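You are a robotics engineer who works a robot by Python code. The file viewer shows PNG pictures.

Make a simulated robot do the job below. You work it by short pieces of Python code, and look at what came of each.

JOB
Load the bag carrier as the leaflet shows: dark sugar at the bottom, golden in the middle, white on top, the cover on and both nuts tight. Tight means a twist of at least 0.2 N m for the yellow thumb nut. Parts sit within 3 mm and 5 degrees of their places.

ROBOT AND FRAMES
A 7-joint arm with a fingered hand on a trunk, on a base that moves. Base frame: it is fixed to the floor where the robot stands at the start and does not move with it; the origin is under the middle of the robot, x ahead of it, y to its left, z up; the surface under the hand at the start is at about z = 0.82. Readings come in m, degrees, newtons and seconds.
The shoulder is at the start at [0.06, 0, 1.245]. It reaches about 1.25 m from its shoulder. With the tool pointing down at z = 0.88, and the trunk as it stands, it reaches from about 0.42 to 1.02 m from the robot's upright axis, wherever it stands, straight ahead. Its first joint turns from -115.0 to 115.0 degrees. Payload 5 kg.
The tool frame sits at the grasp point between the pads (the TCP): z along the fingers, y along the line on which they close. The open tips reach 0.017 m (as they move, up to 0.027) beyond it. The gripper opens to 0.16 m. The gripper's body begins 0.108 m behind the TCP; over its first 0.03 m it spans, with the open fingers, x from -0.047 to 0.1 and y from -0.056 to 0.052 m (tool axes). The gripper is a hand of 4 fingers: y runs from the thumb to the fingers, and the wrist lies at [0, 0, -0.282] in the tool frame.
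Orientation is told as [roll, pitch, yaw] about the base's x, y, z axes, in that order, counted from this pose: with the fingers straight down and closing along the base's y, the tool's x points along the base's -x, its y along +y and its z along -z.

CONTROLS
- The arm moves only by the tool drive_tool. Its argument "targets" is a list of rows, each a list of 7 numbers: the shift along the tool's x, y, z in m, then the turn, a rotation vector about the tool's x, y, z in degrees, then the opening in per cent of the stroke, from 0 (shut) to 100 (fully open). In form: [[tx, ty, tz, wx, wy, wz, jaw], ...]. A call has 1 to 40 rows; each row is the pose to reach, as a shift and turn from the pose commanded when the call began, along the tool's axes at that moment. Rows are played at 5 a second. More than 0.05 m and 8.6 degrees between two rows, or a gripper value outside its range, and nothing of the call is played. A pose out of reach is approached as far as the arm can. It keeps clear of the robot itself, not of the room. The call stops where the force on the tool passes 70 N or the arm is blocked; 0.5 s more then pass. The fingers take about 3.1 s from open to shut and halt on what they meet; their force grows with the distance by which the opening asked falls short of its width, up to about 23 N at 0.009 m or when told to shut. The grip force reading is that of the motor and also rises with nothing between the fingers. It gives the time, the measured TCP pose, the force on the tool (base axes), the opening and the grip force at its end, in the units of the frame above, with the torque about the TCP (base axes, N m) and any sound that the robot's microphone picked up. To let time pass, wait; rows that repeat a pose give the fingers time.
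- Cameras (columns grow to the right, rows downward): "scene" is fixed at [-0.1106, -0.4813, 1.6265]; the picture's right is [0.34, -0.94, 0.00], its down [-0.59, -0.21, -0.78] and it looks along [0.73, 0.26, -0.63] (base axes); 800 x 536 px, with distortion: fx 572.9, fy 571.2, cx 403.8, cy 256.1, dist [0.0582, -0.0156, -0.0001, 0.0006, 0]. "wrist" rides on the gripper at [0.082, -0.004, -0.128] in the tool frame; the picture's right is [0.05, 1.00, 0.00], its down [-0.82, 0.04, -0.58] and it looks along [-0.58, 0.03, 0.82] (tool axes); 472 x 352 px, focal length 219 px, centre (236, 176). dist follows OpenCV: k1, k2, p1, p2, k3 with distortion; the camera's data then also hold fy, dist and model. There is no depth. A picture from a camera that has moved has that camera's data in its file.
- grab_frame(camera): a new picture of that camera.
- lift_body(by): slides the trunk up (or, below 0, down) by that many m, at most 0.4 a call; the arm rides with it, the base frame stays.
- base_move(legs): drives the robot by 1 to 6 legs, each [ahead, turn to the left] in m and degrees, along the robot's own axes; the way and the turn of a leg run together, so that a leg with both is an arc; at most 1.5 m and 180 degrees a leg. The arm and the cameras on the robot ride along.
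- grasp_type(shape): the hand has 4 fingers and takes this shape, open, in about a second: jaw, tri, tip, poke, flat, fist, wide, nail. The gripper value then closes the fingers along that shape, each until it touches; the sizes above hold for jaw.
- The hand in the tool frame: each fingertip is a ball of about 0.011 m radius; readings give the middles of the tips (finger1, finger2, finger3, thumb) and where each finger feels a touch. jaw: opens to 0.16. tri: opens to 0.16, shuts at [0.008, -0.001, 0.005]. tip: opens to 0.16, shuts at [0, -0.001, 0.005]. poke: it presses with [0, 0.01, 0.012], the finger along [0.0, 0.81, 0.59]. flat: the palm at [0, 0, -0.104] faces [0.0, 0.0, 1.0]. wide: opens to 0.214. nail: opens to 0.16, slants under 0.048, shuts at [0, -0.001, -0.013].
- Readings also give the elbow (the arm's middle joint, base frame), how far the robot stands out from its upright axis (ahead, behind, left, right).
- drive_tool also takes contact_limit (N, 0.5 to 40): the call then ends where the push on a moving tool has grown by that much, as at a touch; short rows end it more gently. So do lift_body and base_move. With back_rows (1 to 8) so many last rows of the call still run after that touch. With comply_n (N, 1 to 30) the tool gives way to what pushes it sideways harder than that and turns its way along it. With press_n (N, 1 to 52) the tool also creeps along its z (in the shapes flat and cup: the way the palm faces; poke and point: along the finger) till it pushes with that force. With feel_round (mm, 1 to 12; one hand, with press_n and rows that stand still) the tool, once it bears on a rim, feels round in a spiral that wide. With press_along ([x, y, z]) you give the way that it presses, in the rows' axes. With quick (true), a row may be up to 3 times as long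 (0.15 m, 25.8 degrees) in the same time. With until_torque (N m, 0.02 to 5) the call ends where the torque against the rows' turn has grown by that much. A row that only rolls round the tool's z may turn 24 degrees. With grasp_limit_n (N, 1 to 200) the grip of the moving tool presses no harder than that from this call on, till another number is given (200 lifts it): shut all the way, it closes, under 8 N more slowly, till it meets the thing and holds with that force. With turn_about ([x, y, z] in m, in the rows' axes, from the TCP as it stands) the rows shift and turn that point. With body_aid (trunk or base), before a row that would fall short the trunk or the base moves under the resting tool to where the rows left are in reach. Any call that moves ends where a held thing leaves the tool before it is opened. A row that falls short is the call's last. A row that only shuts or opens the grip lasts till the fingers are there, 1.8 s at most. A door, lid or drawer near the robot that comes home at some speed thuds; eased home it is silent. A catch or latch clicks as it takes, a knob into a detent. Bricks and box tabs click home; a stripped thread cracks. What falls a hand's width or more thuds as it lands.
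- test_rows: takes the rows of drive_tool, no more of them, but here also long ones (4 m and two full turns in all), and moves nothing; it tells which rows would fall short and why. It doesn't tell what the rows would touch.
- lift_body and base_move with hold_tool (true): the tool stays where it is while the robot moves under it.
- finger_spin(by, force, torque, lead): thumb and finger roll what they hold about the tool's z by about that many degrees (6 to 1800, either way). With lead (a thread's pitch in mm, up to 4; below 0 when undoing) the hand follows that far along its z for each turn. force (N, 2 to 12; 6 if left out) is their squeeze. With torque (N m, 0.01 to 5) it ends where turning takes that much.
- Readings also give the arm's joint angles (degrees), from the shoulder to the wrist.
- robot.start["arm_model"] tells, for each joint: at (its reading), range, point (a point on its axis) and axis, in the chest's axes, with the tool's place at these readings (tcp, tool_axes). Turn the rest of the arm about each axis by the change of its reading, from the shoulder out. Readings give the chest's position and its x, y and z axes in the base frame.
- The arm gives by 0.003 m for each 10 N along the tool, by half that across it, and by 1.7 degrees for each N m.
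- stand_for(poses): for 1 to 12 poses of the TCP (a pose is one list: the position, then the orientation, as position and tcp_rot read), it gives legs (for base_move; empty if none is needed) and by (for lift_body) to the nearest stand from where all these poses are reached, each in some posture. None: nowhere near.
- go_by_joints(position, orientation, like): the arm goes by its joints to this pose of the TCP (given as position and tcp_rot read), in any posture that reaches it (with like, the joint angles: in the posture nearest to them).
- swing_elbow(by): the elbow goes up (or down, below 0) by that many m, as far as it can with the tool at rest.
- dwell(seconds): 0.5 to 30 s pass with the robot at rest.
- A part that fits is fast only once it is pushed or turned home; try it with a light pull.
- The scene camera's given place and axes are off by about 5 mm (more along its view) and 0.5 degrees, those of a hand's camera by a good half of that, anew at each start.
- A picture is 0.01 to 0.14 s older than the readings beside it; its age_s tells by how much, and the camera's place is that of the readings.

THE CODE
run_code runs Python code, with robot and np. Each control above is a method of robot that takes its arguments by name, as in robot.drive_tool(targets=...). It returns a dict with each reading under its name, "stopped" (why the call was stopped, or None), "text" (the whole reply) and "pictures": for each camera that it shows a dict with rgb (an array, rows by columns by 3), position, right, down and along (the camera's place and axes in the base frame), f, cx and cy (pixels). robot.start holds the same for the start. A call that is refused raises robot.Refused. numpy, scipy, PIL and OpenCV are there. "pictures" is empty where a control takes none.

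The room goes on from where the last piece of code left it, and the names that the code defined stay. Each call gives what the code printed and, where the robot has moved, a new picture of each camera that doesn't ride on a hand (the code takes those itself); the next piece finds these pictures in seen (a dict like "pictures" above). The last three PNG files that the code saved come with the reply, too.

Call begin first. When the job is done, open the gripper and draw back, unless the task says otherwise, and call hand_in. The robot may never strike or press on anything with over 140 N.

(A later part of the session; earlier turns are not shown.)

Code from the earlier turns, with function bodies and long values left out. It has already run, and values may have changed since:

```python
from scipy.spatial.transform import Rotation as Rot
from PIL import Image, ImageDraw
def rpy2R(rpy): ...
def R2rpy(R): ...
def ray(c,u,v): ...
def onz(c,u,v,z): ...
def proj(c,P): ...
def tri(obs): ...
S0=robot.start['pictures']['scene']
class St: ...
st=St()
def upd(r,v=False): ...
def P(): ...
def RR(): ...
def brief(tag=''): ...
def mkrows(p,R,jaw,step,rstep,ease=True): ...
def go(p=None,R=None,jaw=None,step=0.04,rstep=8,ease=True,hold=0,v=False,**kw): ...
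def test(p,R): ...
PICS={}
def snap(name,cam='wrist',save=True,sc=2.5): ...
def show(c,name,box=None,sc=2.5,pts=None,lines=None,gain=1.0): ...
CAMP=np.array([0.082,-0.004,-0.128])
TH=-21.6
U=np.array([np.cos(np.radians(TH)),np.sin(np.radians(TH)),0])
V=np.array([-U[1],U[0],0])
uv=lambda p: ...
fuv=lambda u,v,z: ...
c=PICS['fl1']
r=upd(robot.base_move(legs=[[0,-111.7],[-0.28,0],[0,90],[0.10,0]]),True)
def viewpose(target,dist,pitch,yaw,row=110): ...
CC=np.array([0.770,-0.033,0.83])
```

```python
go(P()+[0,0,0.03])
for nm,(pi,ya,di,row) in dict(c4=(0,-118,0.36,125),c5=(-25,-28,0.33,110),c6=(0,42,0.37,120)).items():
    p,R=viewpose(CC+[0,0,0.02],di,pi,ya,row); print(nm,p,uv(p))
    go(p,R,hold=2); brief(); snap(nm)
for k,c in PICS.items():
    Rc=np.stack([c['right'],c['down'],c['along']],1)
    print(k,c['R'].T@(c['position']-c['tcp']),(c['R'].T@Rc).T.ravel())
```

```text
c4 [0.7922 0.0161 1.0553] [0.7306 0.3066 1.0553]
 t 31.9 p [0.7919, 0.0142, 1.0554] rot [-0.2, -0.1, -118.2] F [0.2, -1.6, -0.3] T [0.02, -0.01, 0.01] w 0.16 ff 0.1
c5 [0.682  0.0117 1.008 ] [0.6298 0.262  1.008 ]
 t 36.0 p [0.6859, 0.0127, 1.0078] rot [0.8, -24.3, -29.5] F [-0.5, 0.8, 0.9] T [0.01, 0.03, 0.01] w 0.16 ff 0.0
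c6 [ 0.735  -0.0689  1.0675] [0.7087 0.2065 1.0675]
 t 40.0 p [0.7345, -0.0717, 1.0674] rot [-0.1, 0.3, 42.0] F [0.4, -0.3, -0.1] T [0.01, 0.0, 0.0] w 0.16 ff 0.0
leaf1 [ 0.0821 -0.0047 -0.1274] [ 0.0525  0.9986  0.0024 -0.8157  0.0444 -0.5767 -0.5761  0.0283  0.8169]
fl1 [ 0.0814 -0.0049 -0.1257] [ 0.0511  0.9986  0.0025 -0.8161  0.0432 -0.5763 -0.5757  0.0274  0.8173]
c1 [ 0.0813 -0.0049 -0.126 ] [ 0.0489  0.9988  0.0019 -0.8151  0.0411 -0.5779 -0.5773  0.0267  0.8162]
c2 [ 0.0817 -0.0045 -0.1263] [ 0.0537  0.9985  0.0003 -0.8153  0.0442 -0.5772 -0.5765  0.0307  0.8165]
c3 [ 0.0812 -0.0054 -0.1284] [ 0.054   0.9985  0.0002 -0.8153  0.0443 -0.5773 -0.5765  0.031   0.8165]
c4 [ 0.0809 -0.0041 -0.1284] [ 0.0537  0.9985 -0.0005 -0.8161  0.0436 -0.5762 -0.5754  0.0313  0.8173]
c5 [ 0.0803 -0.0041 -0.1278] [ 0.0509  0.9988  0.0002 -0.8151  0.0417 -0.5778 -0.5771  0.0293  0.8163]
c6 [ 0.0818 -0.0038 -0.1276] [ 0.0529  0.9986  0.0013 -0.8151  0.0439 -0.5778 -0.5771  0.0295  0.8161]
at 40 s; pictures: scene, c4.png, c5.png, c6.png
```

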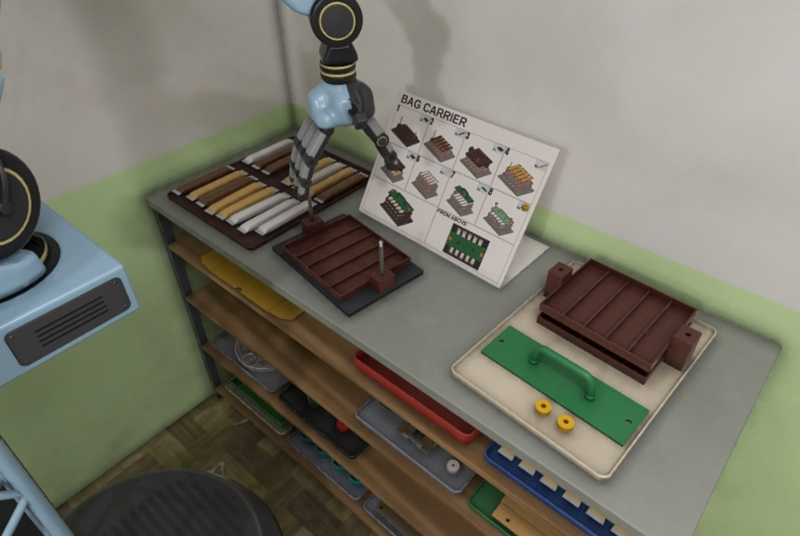

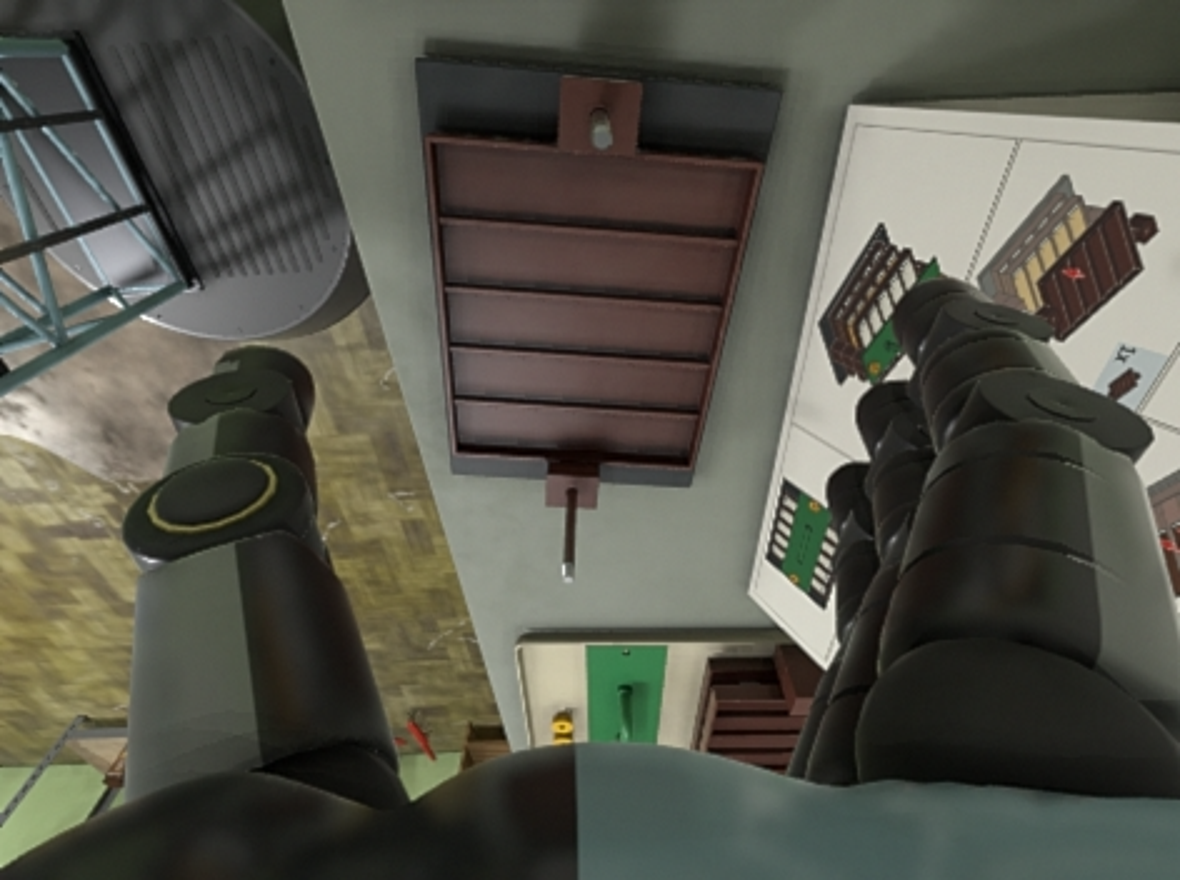

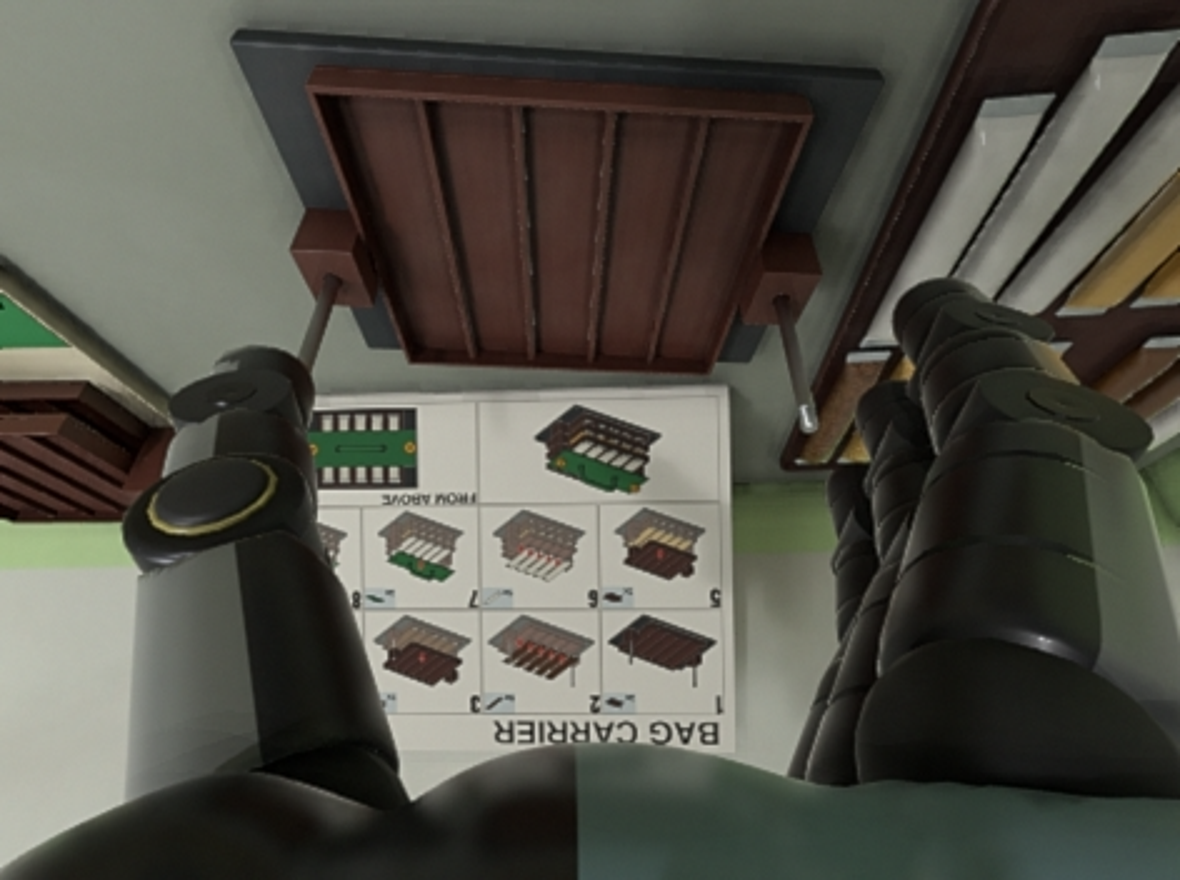

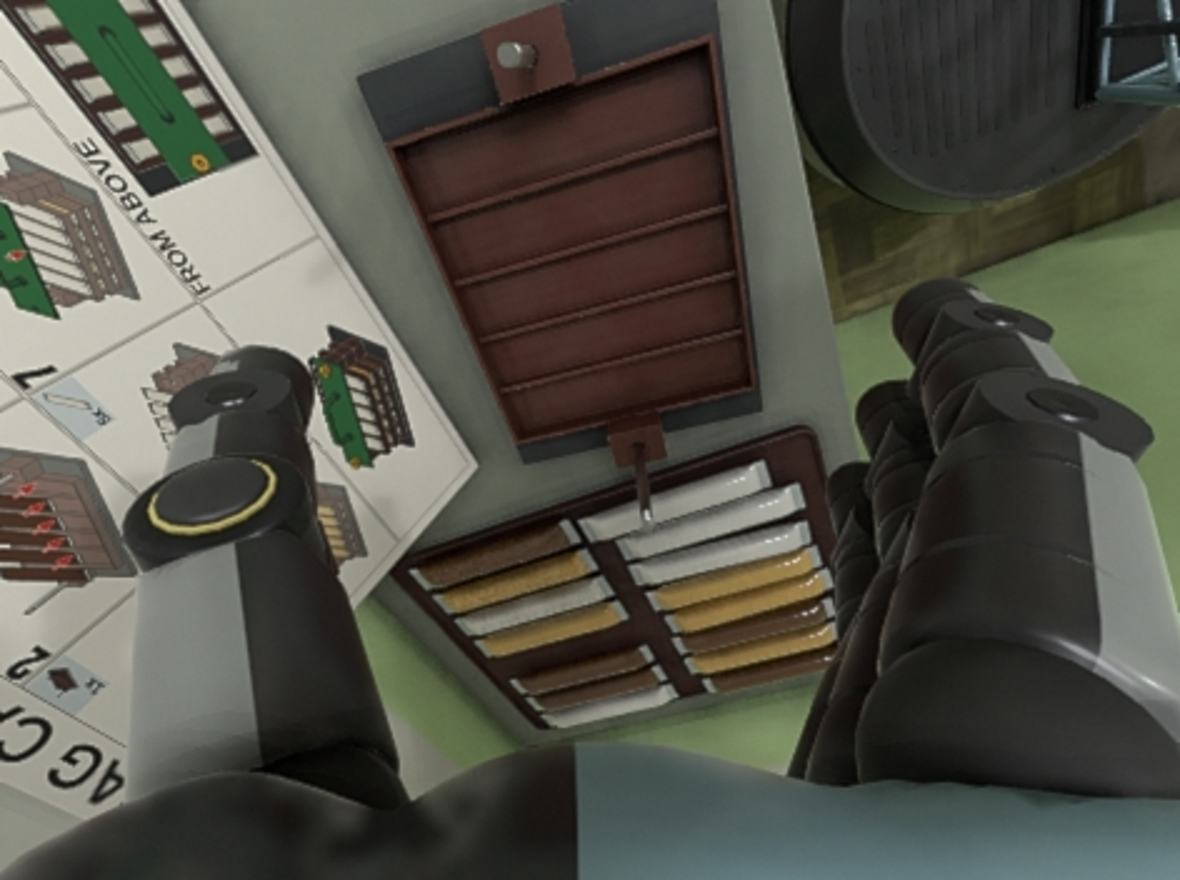

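```python
from scipy.optimize import least_squares
OBS=dict(
c1=dict(BFR=(291,33),BFL=(846,85),BBL=(783,451),RFR=(345,38),RFL=(795,80),RBR=(358,421),RBL=(741,446),SR=(180,215),SL=(903,273),GRof=(268,194),GRob=(274,280),GRif=(336,197),GRib=(340,284),GLof=(844,240),GLob=(833,320),GLif=(778,236),GLib=(769,318),LL=(763,510),LR=(104,533)),
c2=dict(BFR=(274,31),BFL=(873,87),BBL=(767,428),BBR=(348,402),RFR=(335,58),RFL=(813,99),RBR=(390,410),RBL=(727,431),SR=(237,342),SL=(864,385),LL=(745,470),GRof=(284,233),GLof=(840,274)),
c3=dict(BBL=(866,178),BBR=(577,539),RBL=(829,226),RBR=(597,514),RFR=(333,366),SL=(779,27),SR=(417,569),LL=(910,230),LR=(570,692),GRof=(416,481),GRob=(472,513),GLof=(708,11)),
c4=dict(BFL=(416,58),BBL=(782,92),BFR=(452,474),BBR=(690,487),RFL=(426,137),RBL=(764,163),RFR=(455,457),RBR=(693,471),SL=(602,137),SR=(568,577),LL=(849,105),LR=(749,594),GRof=(545,505),GRob=(596,508),GLif=(557,150),GLib=(637,155)),
c5=dict(BFR=(231,42),BFL=(884,80),RFR=(307,86),RFL=(813,116),RBR=(410,364),RBL=(711,374),BBL=(750,361),SL=(809,427),LL=(729,386),GRof=(290,248),GLof=(822,274)),
c6=dict(BBR=(358,77),BBL=(524,463),BFL=(761,409),RBR=(387,143),RFR=(715,34),RBL=(517,444),RFL=(756,391),SR=(510,55),SL=(647,519),LL=(478,465),GLob=(616,468),GLof=(666,457)))
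def Rz(a): return Rot.from_euler('z',a,degrees=True).as_matrix()
def model(q):
    x,y,ya,bx,by,bz,rx,ry,rz,sy,sz,gx,gi,go_,gz=q[:15]
    M={}
    for f,sx in (('F',-1),('B',1)):
        for s,sg in (('L',1),('R',-1)):
            M['B'+f+s]=[sx*bx,sg*by,bz]; M['R'+f+s]=[sx*rx,sg*ry,rz]; M['S'+s]=[0,sg*sy,sz]
            M['G'+s+'o'+f.lower()]=[sx*gx,sg*go_,gz]; M['G'+s+'i'+f.lower()]=[sx*gx,sg*gi,gz]
    M={k:Rz(ya)@np.array(v)+[x,y,0] for k,v in M.items()}
    M['LL']=q[15:18];M['LR']=q[18:21]
    return M
def adj(c,m):
    c2=dict(c); Rc=np.stack([c['right'],c['down'],c['along']],1)
    u_,s_,vt=np.linalg.svd(Rc); Rc=u_@vt
    c2['position']=c['position']+Rc@m[:3]; Rn=Rc@Rot.from_rotvec(m[3:6],degrees=True).as_matrix()
    c2['right'],c2['down'],c2['along']=Rn.T
    return c2
names=list(OBS)
def res(z):
    q=z[:21];m=z[21:27];M=model(q);out=[]
    for i,k in enumerate(names):
        d=z[27+6*i:33+6*i]; c=adj(adj(PICS[k],m),d)
        for n,(a,b) in OBS[k].items():
            out+=list((proj(c,M[n])[0]-[(a+.5)/2.5-.5,(b+.5)/2.5-.5])/(0.8 if n[0]=='S' else 0.4))
        f=3 if k in('c5',) else 1
        out+=list(d[:3]/0.0006/f)+list(d[3:]/0.12/f)
    out+=list(m[:3]/0.003)+list(m[3:]/0.3)
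    return np.array(out)
z0=np.r_[0.77,-0.033,-29,0.1,0.14,0.826,0.09,0.1,0.84,0.12,0.94,0.018,0.1,0.135,0.86,0.9667,0.0187,0.82,0.7979,-0.371,0.82,np.zeros(6+6*len(names))]
sol=least_squares(res,z0,x_scale='jac',loss='soft_l1');z=sol.x
cov=np.linalg.inv(sol.jac.T@sol.jac); sd=np.sqrt(np.diag(cov))
for n,a,b in zip('x y ya bx by bz rx ry rz sy sz gx gi go gz'.split(),z,sd): print(n,round(a,4),round(b,4))
print(z[15:21]);print('mount',z[21:27],sd[21:27]);print(z[27:].reshape(-1,6)); print(np.sqrt(np.mean(res(z)**2)))
```

```text
x 0.7586 0.0006
y -0.044 0.0006
ya -29.5781 0.2836
bx 0.0979 0.0009
by 0.1396 0.0012
bz 0.8324 0.0023
rx 0.0912 0.0008
ry 0.1066 0.0009
rz 0.8513 0.0022
sy 0.1226 0.0011
sz 0.9505 0.0021
gx 0.0194 0.0002
gi 0.1066 0.001
go 0.1379 0.0012
gz 0.8669 0.0022
[ 0.9469  0.0054  0.8254  0.7802 -0.3748  0.8254]
mount [ 0.0005  0.0006 -0.      0.1516 -0.0443  0.1305] [0.0008 0.0012 0.0026 0.1131 0.1636 0.2495]
[[ 0.0002 -0.     -0.0006  0.0334  0.0415  0.0225]
 [ 0.0001 -0.0001  0.0004  0.0077 -0.0314  0.0947]
 [ 0.0003  0.0001  0.0002  0.0295  0.0028  0.0038]
 [-0.0003 -0.0001  0.0004  0.0623 -0.0712  0.0258]
 [-0.0008 -0.0014 -0.0012 -0.1509 -0.1067 -0.0596]
 [-0.0002  0.0002 -0.0004 -0.1256  0.0604 -0.18  ]]
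0.919500812552571
at 40 s; pictures: none, as the robot has not moved
```

```python
ZB=z.copy(); MNT=z[21:27].copy()
def snap(name,cam='wrist',save=True,sc=2.5,wait=True):
    if wait: upd(robot.dwell(seconds=0.5))
    r=robot.grab_frame(camera=cam); c=r['pictures'][cam]; c['tcp']=P(); c['R']=RR(); PICS[name]=c
    if save: show(c,name,sc=sc)
    return c
def cal(c): return adj(c,MNT)
go(fuv(0.70,0.3,1.10),rpy2R([0,0,TH]))
for nm,(u_,v_,pi,ya,di,row) in dict(b1=(0.72,0.60,20,TH,0.28,110),b2=(0.90,0.60,20,TH,0.28,110)).items():
    p,R=viewpose(fuv(u_,v_,0.83),di,pi,ya,row); print(nm,p,uv(p))
    go(p,R); brief(); snap(nm); print(uv(st.r['elbow']))
```

```text
b1 [0.9278 0.277  0.9615] [0.7606 0.5991 0.9615]
 t 46.0 p [0.9268, 0.2765, 0.9619] rot [-0.1, 19.8, -21.5] F [0.9, -0.5, 0.4] T [0.0, 0.04, 0.01] w 0.16 ff 0.0
[0.4548 0.6229 1.4628]
b2 [1.0951 0.2107 0.9615] [0.9406 0.5991 0.9615]
 t 48.3 p [1.0963, 0.2139, 0.9622] rot [-0.2, 20.4, -21.8] F [0.1, 0.1, -1.1] T [0.02, 0.03, 0.03] w 0.16 ff 0.0
[0.5937 0.5265 1.3168]
at 49 s; pictures: scene, b1.png, b2.png
```

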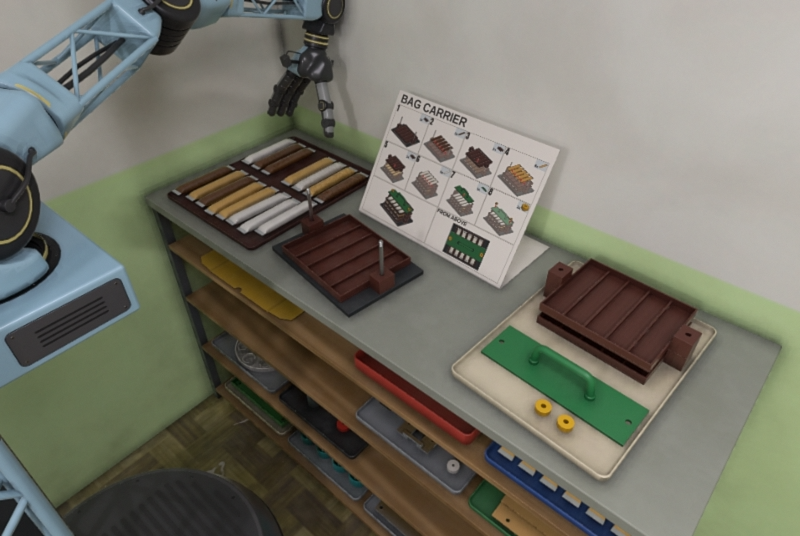

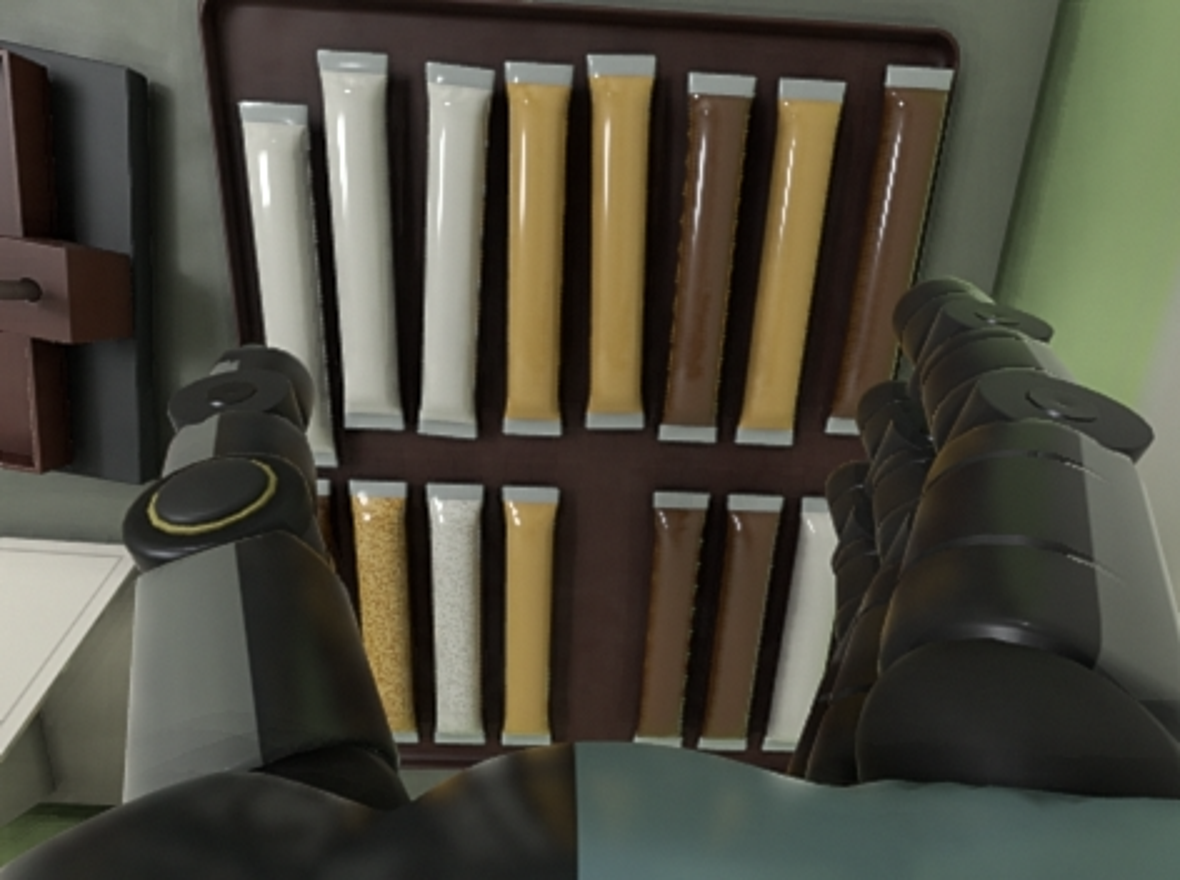

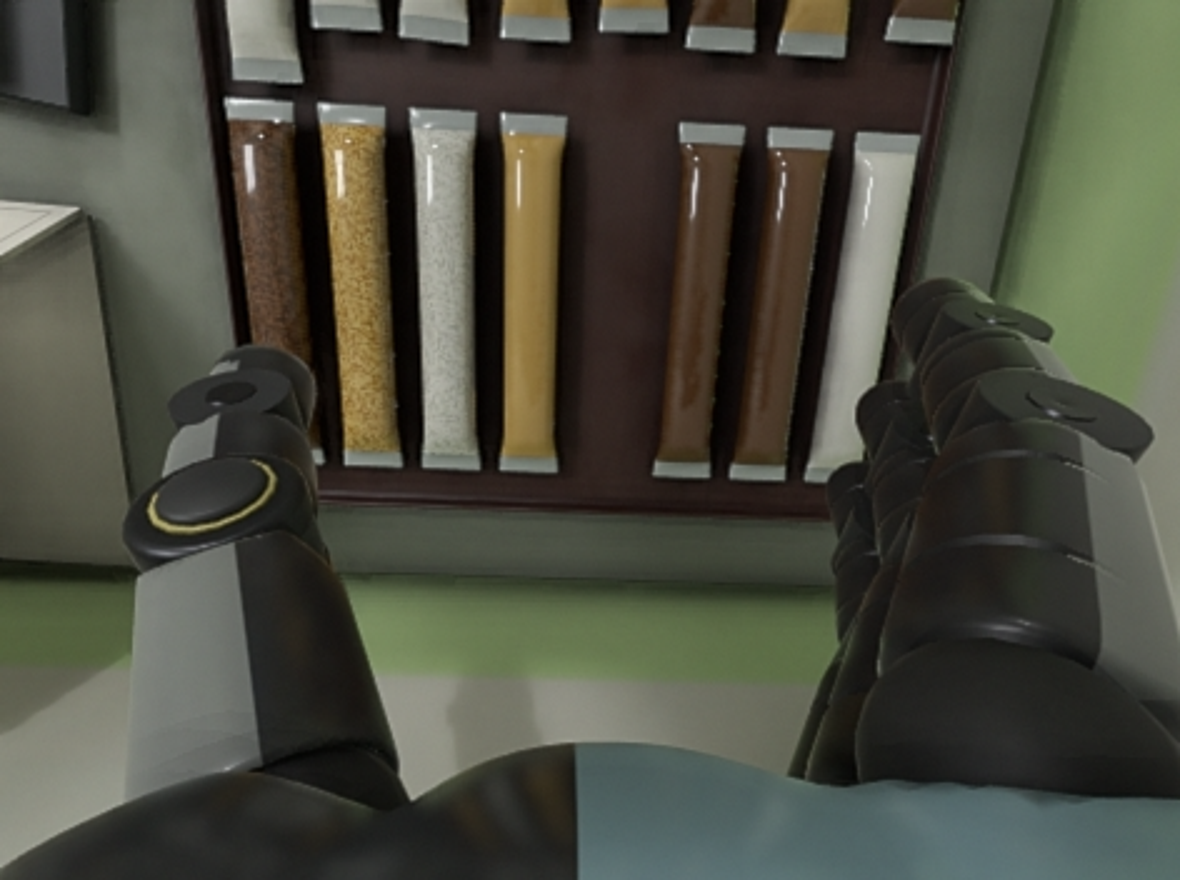

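```python
px=lambda a,b,sc=2.5:((a+.5)/sc-.5,(b+.5)/sc-.5)
b1,b2=cal(PICS['b1']),cal(PICS['b2'])
for o in [((588,428),(600,31)),((644,429),(668,33)),((658,440),(685,49)),((502,485),(501,113)),((559,488),(567,116)),((654,491),(680,123)),((736,443),(778,55)),((349,480),(317,103))]:
    Pp,e=tri([(b1,*px(*o[0])),(b2,*px(*o[1]))]); print(uv(Pp),e)
go(fuv(0.80,0.55,1.10),rpy2R([0,0,TH]))
go(fuv(0.70,0.20,1.12),rpy2R([0,-30,TH]))
LL=ZB[15:18];LR=ZB[18:21]
c5=cal(PICS['c5']); l1=cal(PICS['leaf1'])
print(uv(LL),uv(LR))
print(uv(tri([(c5,*px(735,752)),(S0,401,91)])[0]))
```

```text
[0.797  0.6015 0.8281] [array([-0.2, -0. ]), array([0.3, 0. ])]
[0.7962 0.6315 0.828 ] [array([-0., -0.]), array([ 0., -0.])]
[0.8019 0.6395 0.8279] [array([0., 0.]), array([-0.1,  0. ])]
[0.8313 0.5571 0.827 ] [array([ 0.3, -0. ]), array([-0.4, -0. ])]
[0.8313 0.5878 0.828 ] [array([0., 0.]), array([-0., -0.])]
[0.8313 0.64   0.8268] [array([0.1, 0. ]), array([-0.1,  0. ])]
[0.8019 0.6817 0.8273] [array([0.1, 0. ]), array([-0.1,  0. ])]
[0.8317 0.4745 0.8279] [array([-0.1,  0. ]), array([0.1, 0. ])]
[0.8784 0.3536 0.8254] [ 0.8634 -0.0612  0.8254]
[1.0259 0.3509 1.0868]
at 54 s; pictures: scene
```

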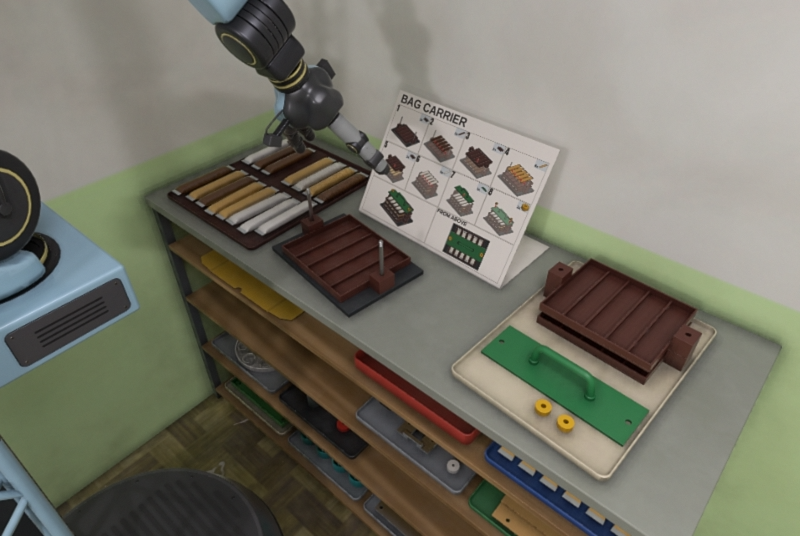

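```python
LT=tri([(c5,*px(735,752)),(S0,401,91)])[0]
lx=(LR-LL)/np.linalg.norm(LR-LL); ly=LT-LL; ly-=lx*(ly@lx); ly/=np.linalg.norm(ly); ln=np.cross(lx,ly); print(ln)
def leafpic(nm,a,b,pitch=-45):
    T=LL+lx*a+ly*b
    p,R=viewpose(T,0.195,pitch,-23.7,85)
    tips=np.array([[-0.03,0.091,0.006],[0.03,0.091,0.006],[0,-0.093,0.004]])@R.T+p
    print(nm,uv(p),(tips-LL)@ln-0.011)
    go(p,R); c=snap(nm,save=False)
    Image.fromarray(c['rgb']).crop((100,0,372,200)).rotate(180).resize((1224,900),Image.LANCZOS).save(nm+'.png')
leafpic('lf1',0.15,0.195)
leafpic('lf2',0.33,0.195)
leafpic('lf3',0.22,0.085)
```

```text
[-0.7976  0.3497  0.4916]
lf1 [0.9525 0.2024 1.0669] [0.0246 0.0407 0.0346]
lf2 [0.946  0.0225 1.0669] [0.0246 0.0407 0.0346]
lf3 [0.8959 0.1344 0.9711] [0.0246 0.0407 0.0346]
at 61 s; pictures: scene, lf1.png, lf2.png, lf3.png
```

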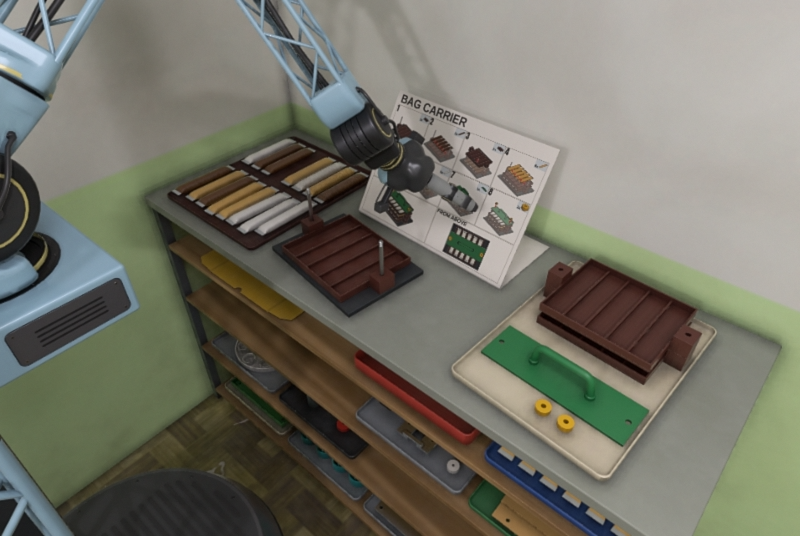

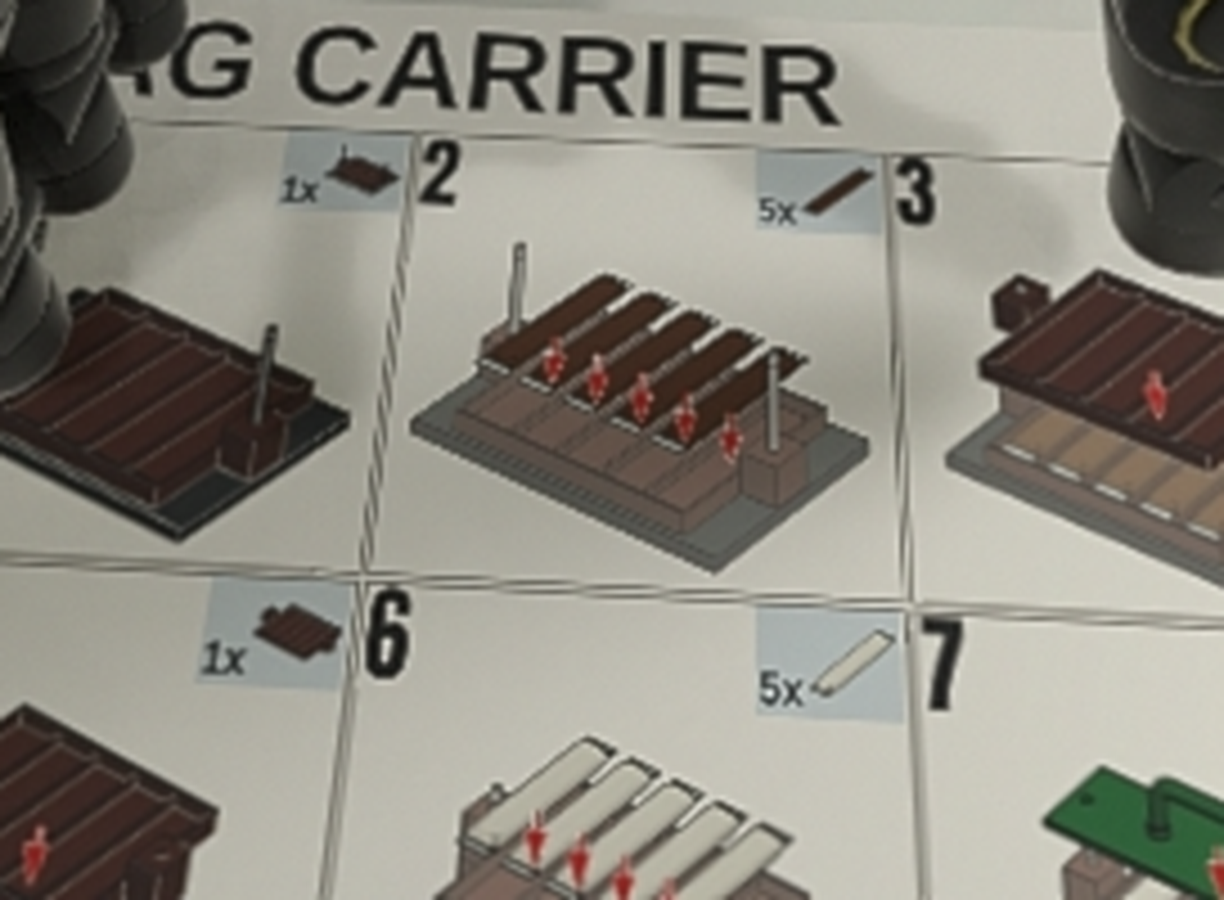

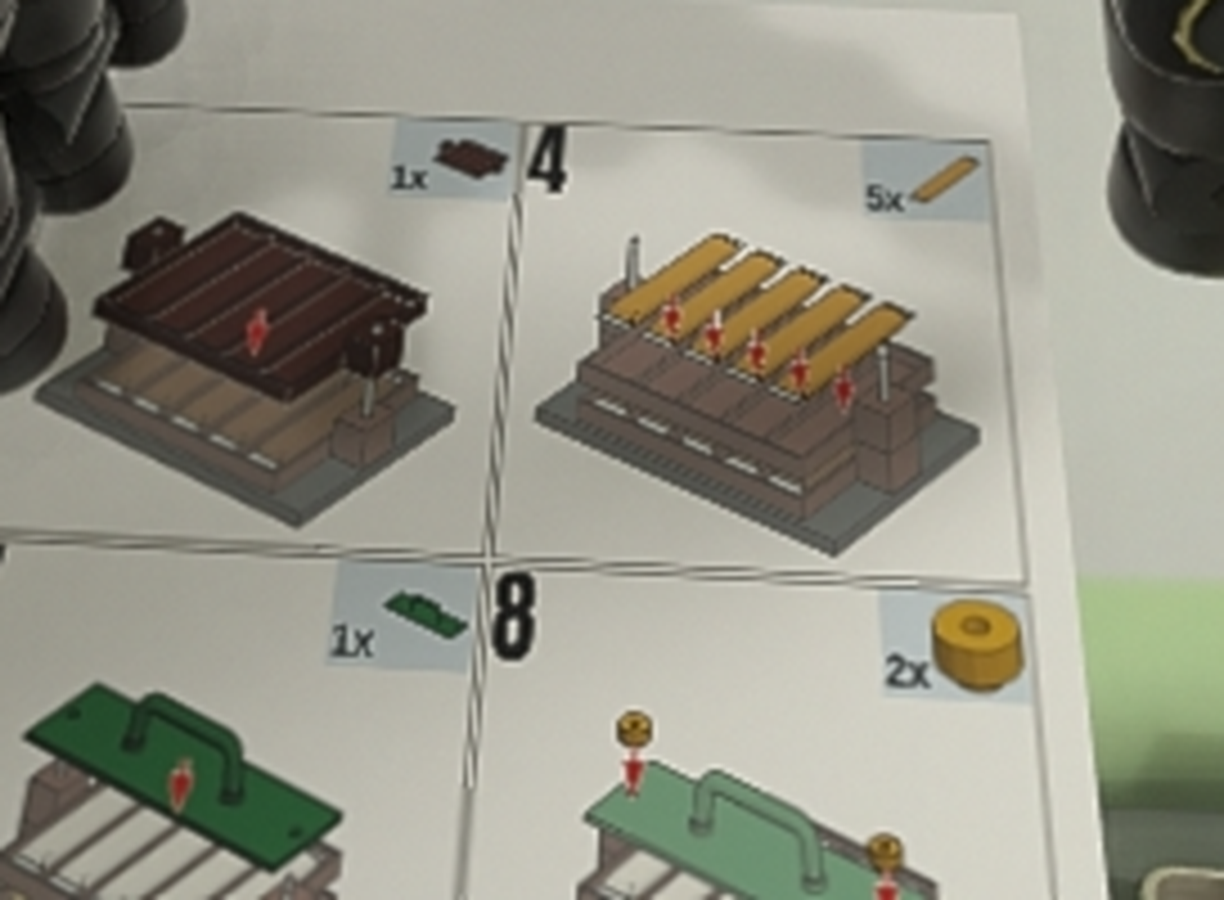

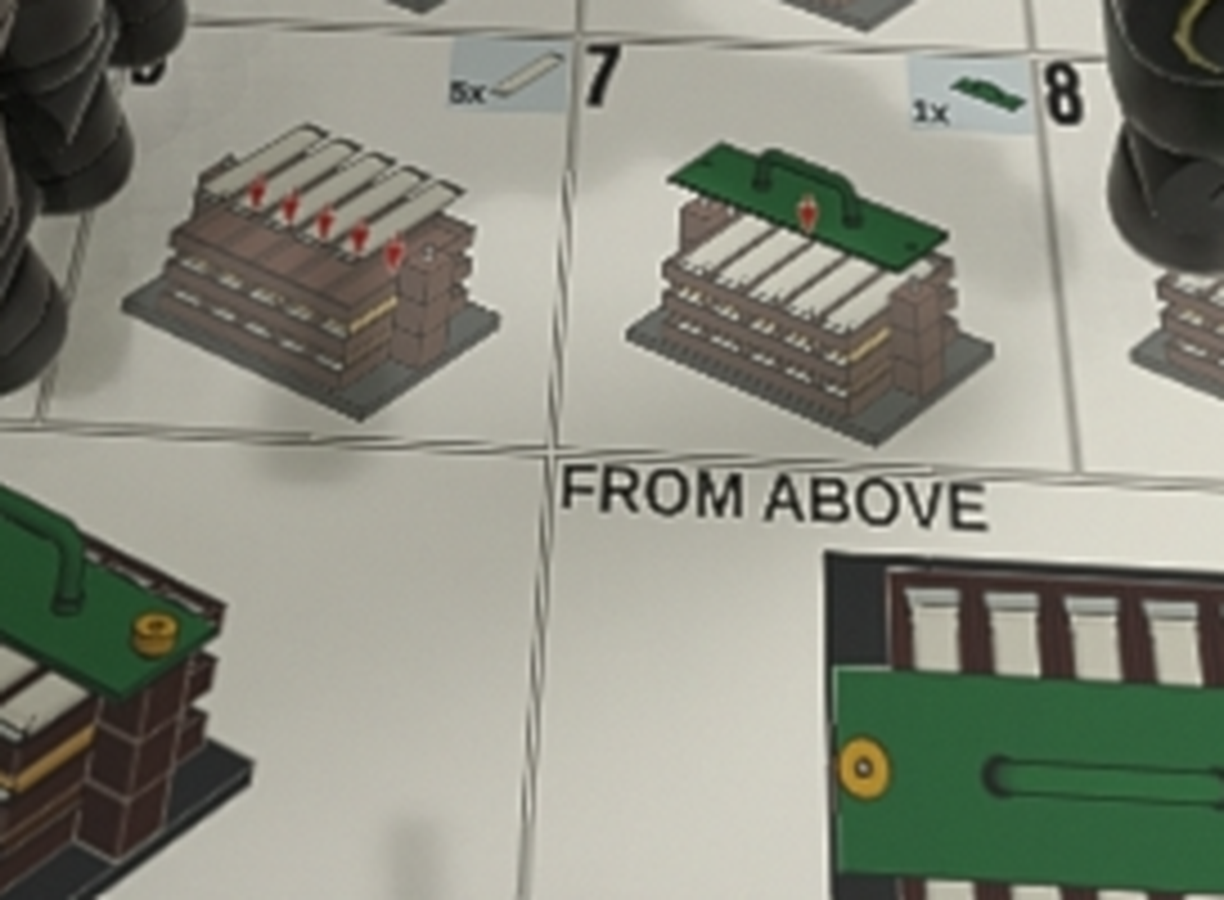

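```python
go(fuv(0.78,0.13,1.10),rpy2R([0,-20,TH]))
go(fuv(0.72,-0.2,1.12),rpy2R([0,0,TH]))
for nm,(u_,v_,z_,pi,ya,di,row) in dict(p1=(0.88,-0.27,0.87,15,TH,0.31,110),p2=(0.70,-0.27,0.83,15,TH,0.30,110),p3=(0.78,-0.27,0.85,0,TH-90,0.36,110)).items():
    p,R=viewpose(fuv(u_,v_,z_),di,pi,ya,row); print(nm,p,uv(p))
    go(p,R); brief(); snap(nm); print(uv(st.r['elbow']))
```

```text
p1 [ 0.7436 -0.5863  1.0345] [ 0.9072 -0.2714  1.0345]
OFF by [-0.0168  0.0161  0.0112]
time_s: 69.3
position: [0.7268, -0.5702, 1.0457]
tcp_rot: [0.0, 13.2, -21.7]
wrist_force: [0.1, -0.3, -0.2]
wrist_torque: [-0.02, 0.04, -0.02]
grip_width: 0.16
finger_force: 0.2
shape: jaw
fingertips: [[0.0293, 0.0904, 0.0056], [0.0004, 0.0895, 0.0054], [-0.0299, 0.0905, 0.0054], [-0.0006, -0.0922, 0.0031]]
joint angles: [31.2, 82.6, -54.7, 9.9, -134.3, -101.8, 50.3]
elbow: [0.5268, -0.2132, 1.2838]
out of reach, approached as far as the arm can: row 8 (row 8: the arm is stretched; short by 0.019 m and 1.0 degrees)
joints allow a turn about the tool's z of: [120.0, -220.0]
trunk travel left (down, up): [-0.6, 0.39]
robot x, y, heading: [0.1997, 0.2284, -21.3]
stands out: [0.909, 0.31, 0.35, 0.659]
chest position: [0.197, 0.2252, 1.2431]
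chest axes: [[0.9323, -0.3617, 0.0], [0.3617, 0.9323, -0.0002], [0.0001, 0.0002, 1.0]]
 t 69.3 p [0.7268, -0.5702, 1.0457] rot [0.0, 13.2, -21.7] F [0.1, -0.3, -0.2] T [-0.02, 0.04, -0.02] w 0.16 ff 0.2
[ 0.5683 -0.0043  1.2838]
p2 [ 0.5768 -0.5201  0.9845] [ 0.7278 -0.2713  0.9845]
 t 71.7 p [0.5763, -0.5213, 0.9849] rot [0.2, 14.7, -21.3] F [-0.6, -0.8, 0.4] T [0.03, 0.01, 0.0] w 0.16 ff 0.0
[0.613  0.1273 1.3918]
p3 [ 0.6355 -0.5074  1.0634] [ 0.7777 -0.2378  1.0634]
 t 76.1 p [0.6365, -0.5076, 1.0617] rot [-0.2, -0.4, -111.5] F [0.0, -0.2, 0.2] T [0.01, -0.01, -0.02] w 0.16 ff 0.0
[0.6176 0.1916 1.4244]
at 77 s; pictures: scene, p1.png, p2.png, p3.png
```

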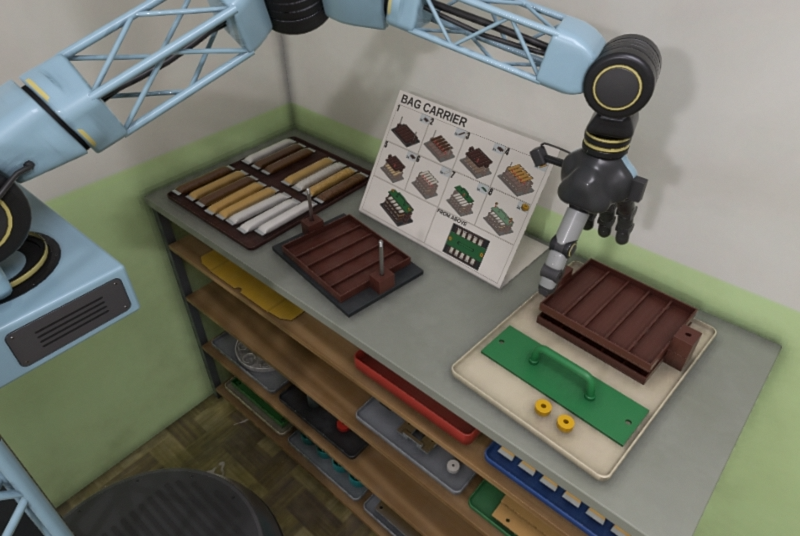

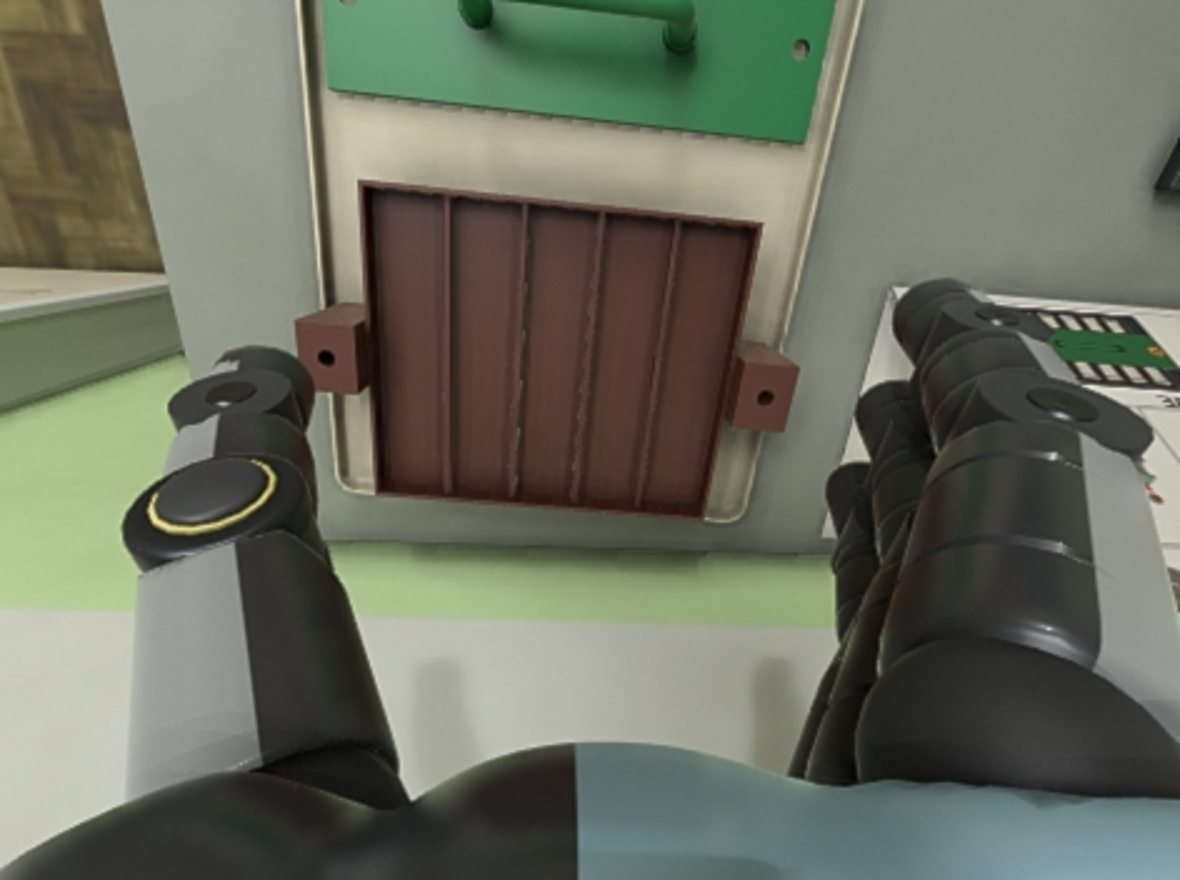

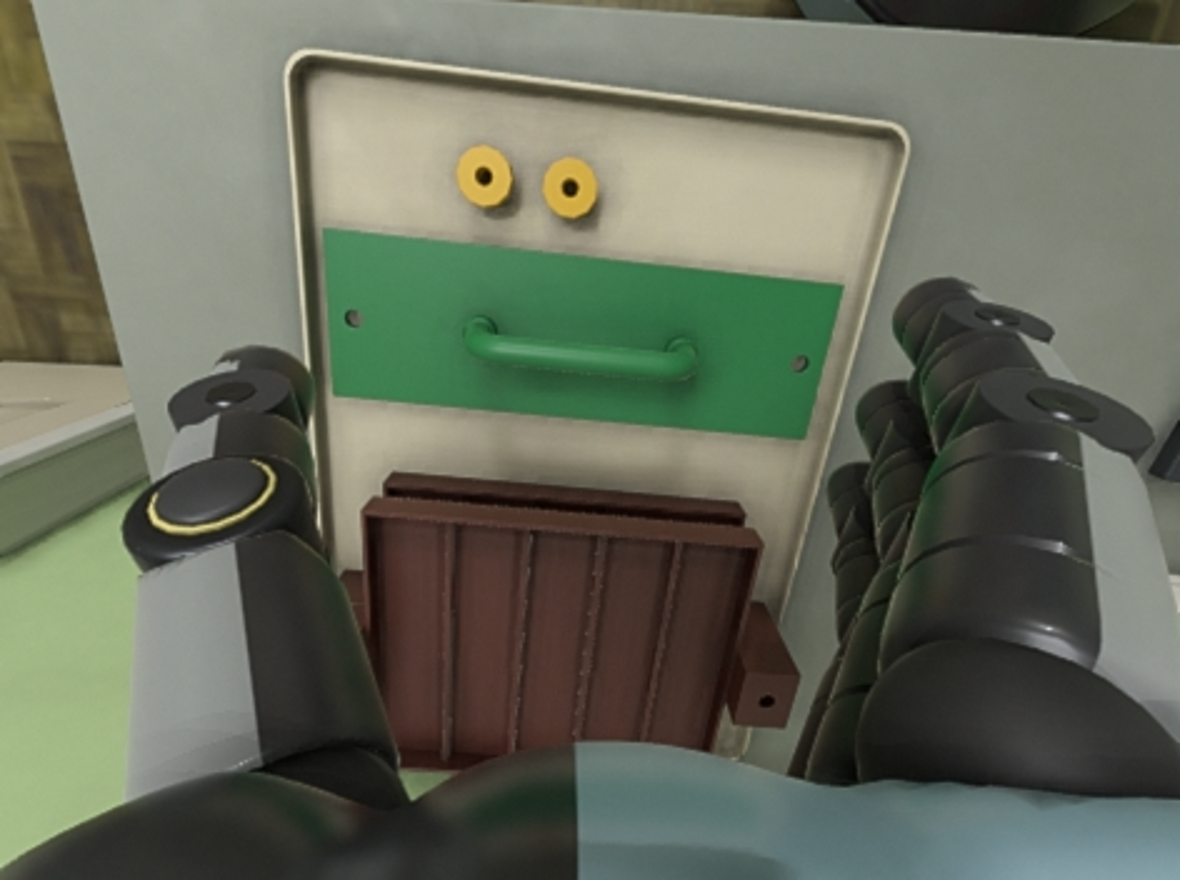

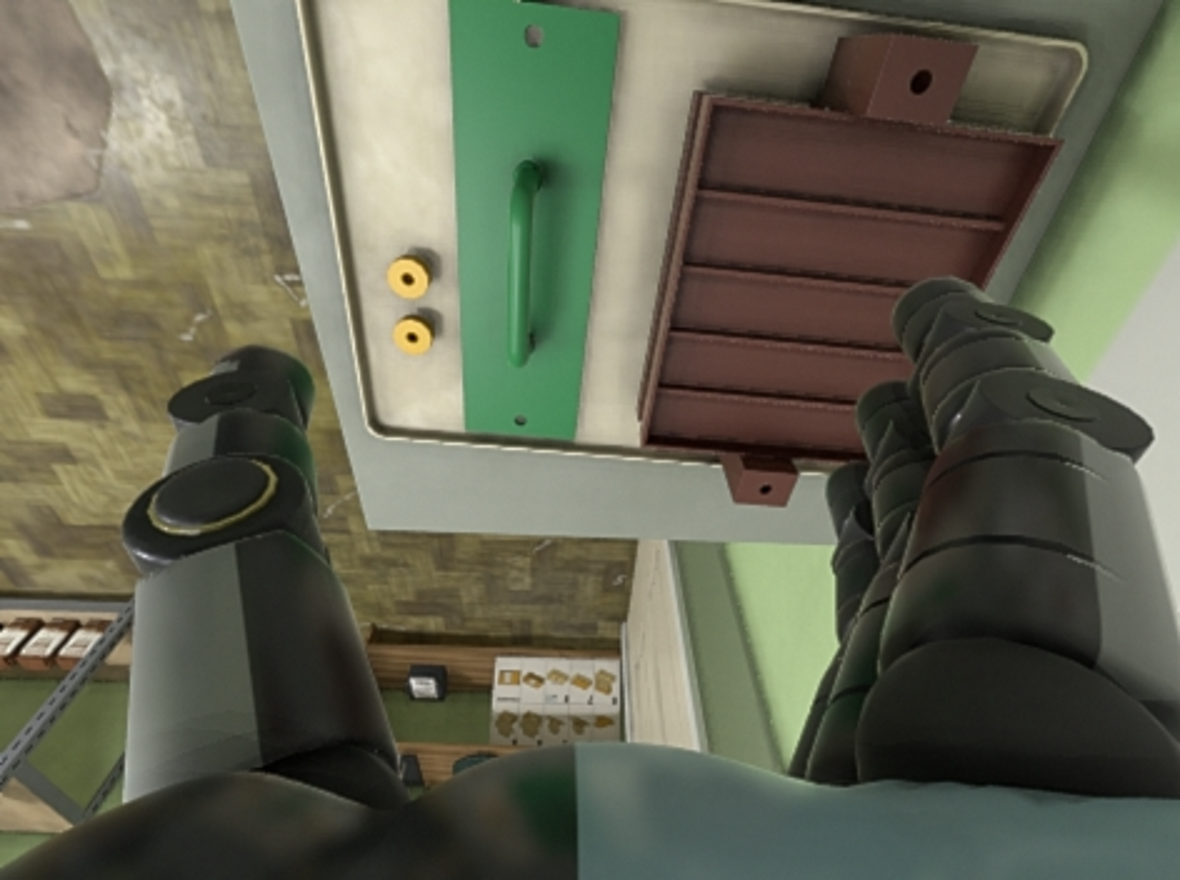

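```python
p1,p2,p3=[cal(PICS[k]) for k in('p1','p2','p3')]
def T(*obs):
    Pp,e=tri([(c,*px(a,b)) for c,a,b in obs]); return Pp,np.abs(np.array(e)).max()
PT={}
for n,o in dict(holeR=[(p1,326,358),(p3,765,489)],holeL=[(p1,765,397),(p2,767,701),(p3,920,81)],
  tFR=[(p1,359,180),(p2,362,513),(p3,643,444)],tFL=[(p1,763,222),(p2,763,546),(p3,707,94)],tBL=[(p1,704,518),(p3,1063,139)],
  nutR=[(p2,484,176),(p3,412,337)],nutL=[(p2,570,188),(p3,407,278)],chR=[(p2,352,318),(p3,520,420)],chL=[(p1,801,48),(p2,800,363),(p3,534,36)],
  cBL=[(p1,805,143),(p2,805,439),(p3,620,13)],cBR=[(p1,328,89),(p2,334,395),(p3,574,439)],cFR=[(p2,323,227),(p3,466,432)]).items():
    Pp,e=T(*o); PT[n]=Pp; print(n,Pp,uv(Pp),e)
print(np.linalg.norm(PT['holeR']-PT['holeL']),np.linalg.norm(PT['chR']-PT['chL']))
print('edge',uv(onz(p2,*px(800,20),0.825)),uv(onz(p2,*px(1150,42),0.825)),'wall',uv(onz(p1,*px(500,548),0.825)),uv(onz(b2,*px(500,582),0.825)),uv(onz(b2,*px(1020,190),0.825)))
print(st.r['joint angles'])
go(fuv(0.66,0.1,1.12),rpy2R([0,0,TH]))
r=upd(robot.base_move(legs=[[0.075,0]]),True)
print(uv(np.array([*r['robot x, y, heading'][:2],0])))
```

```text
holeR [ 0.6988 -0.7143  0.8891] [ 0.9127 -0.4069  0.8891] 0.3
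holeL [ 0.8025 -0.4893  0.8865] [ 0.9262 -0.1595  0.8865] 0.5
tFR [ 0.6231 -0.6613  0.8707] [ 0.8227 -0.3855  0.8707] 0.3
tFL [ 0.7112 -0.4657  0.8706] [ 0.8327 -0.1712  0.8706] 0.7
tBL [ 0.8779 -0.5422  0.8725] [ 1.0159 -0.1809  0.8725] 0.8
nutR [ 0.4905 -0.5445  0.837 ] [ 0.6565 -0.3257  0.837 ] 0.3
nutL [ 0.5084 -0.5067  0.8368] [ 0.6592 -0.2839  0.8368] 0.0
chR [ 0.5305 -0.6406  0.8237] [ 0.7291 -0.4003  0.8237] 0.0
chL [ 0.6344 -0.4135  0.8241] [ 0.7421 -0.1509  0.8241] 0.6
cBL [ 0.6815 -0.419   0.8222] [ 0.7879 -0.1387  0.8222] 0.6
cBR [ 0.5664 -0.6709  0.8238] [ 0.7736 -0.4153  0.8238] 0.8
cFR [ 0.4853 -0.6338  0.827 ] [ 0.6846 -0.4106  0.827 ] 1.0
0.24779110909128374 0.24970192978916358
edge [ 0.5816 -0.1807  0.825 ] [ 0.5806 -0.0132  0.825 ] wall [ 1.0745 -0.3231  0.825 ] [1.0721 0.5574 0.825 ] [0.8516 0.8077 0.825 ]
[6.6, 67.5, -69.8, 75.2, -117.8, -77.5, 105.7]
time_s: 81.5
position: [0.7181, -0.1774, 1.1239]
tcp_rot: [0.3, -0.1, -21.8]
wrist_force: [-0.3, -0.2, -0.3]
wrist_torque: [-0.03, -0.07, -0.01]
grip_width: 0.16
finger_force: 0.1
shape: jaw
fingertips: [[0.0293, 0.0904, 0.0056], [0.0004, 0.0895, 0.0054], [-0.0299, 0.0905, 0.0054], [-0.0006, -0.0922, 0.0031]]
joint angles: [-34.7, 35.9, -71.0, 119.8, -137.5, -55.6, 30.9]
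elbow: [0.6279, 0.2093, 1.6399]
trunk travel left (down, up): [-0.599, 0.391]
robot x, y, heading: [0.2655, 0.198, -21.3]
stands out: [0.621, 0.31, 0.35, 0.35]
chest position: [0.2641, 0.1999, 1.2432]
chest axes: [[0.9329, -0.36, 0.0011], [0.36, 0.9329, -0.0001], [-0.001, 0.0005, 1.0]]
[0.174  0.2818 0.    ]
at 82 s; pictures: scene
```

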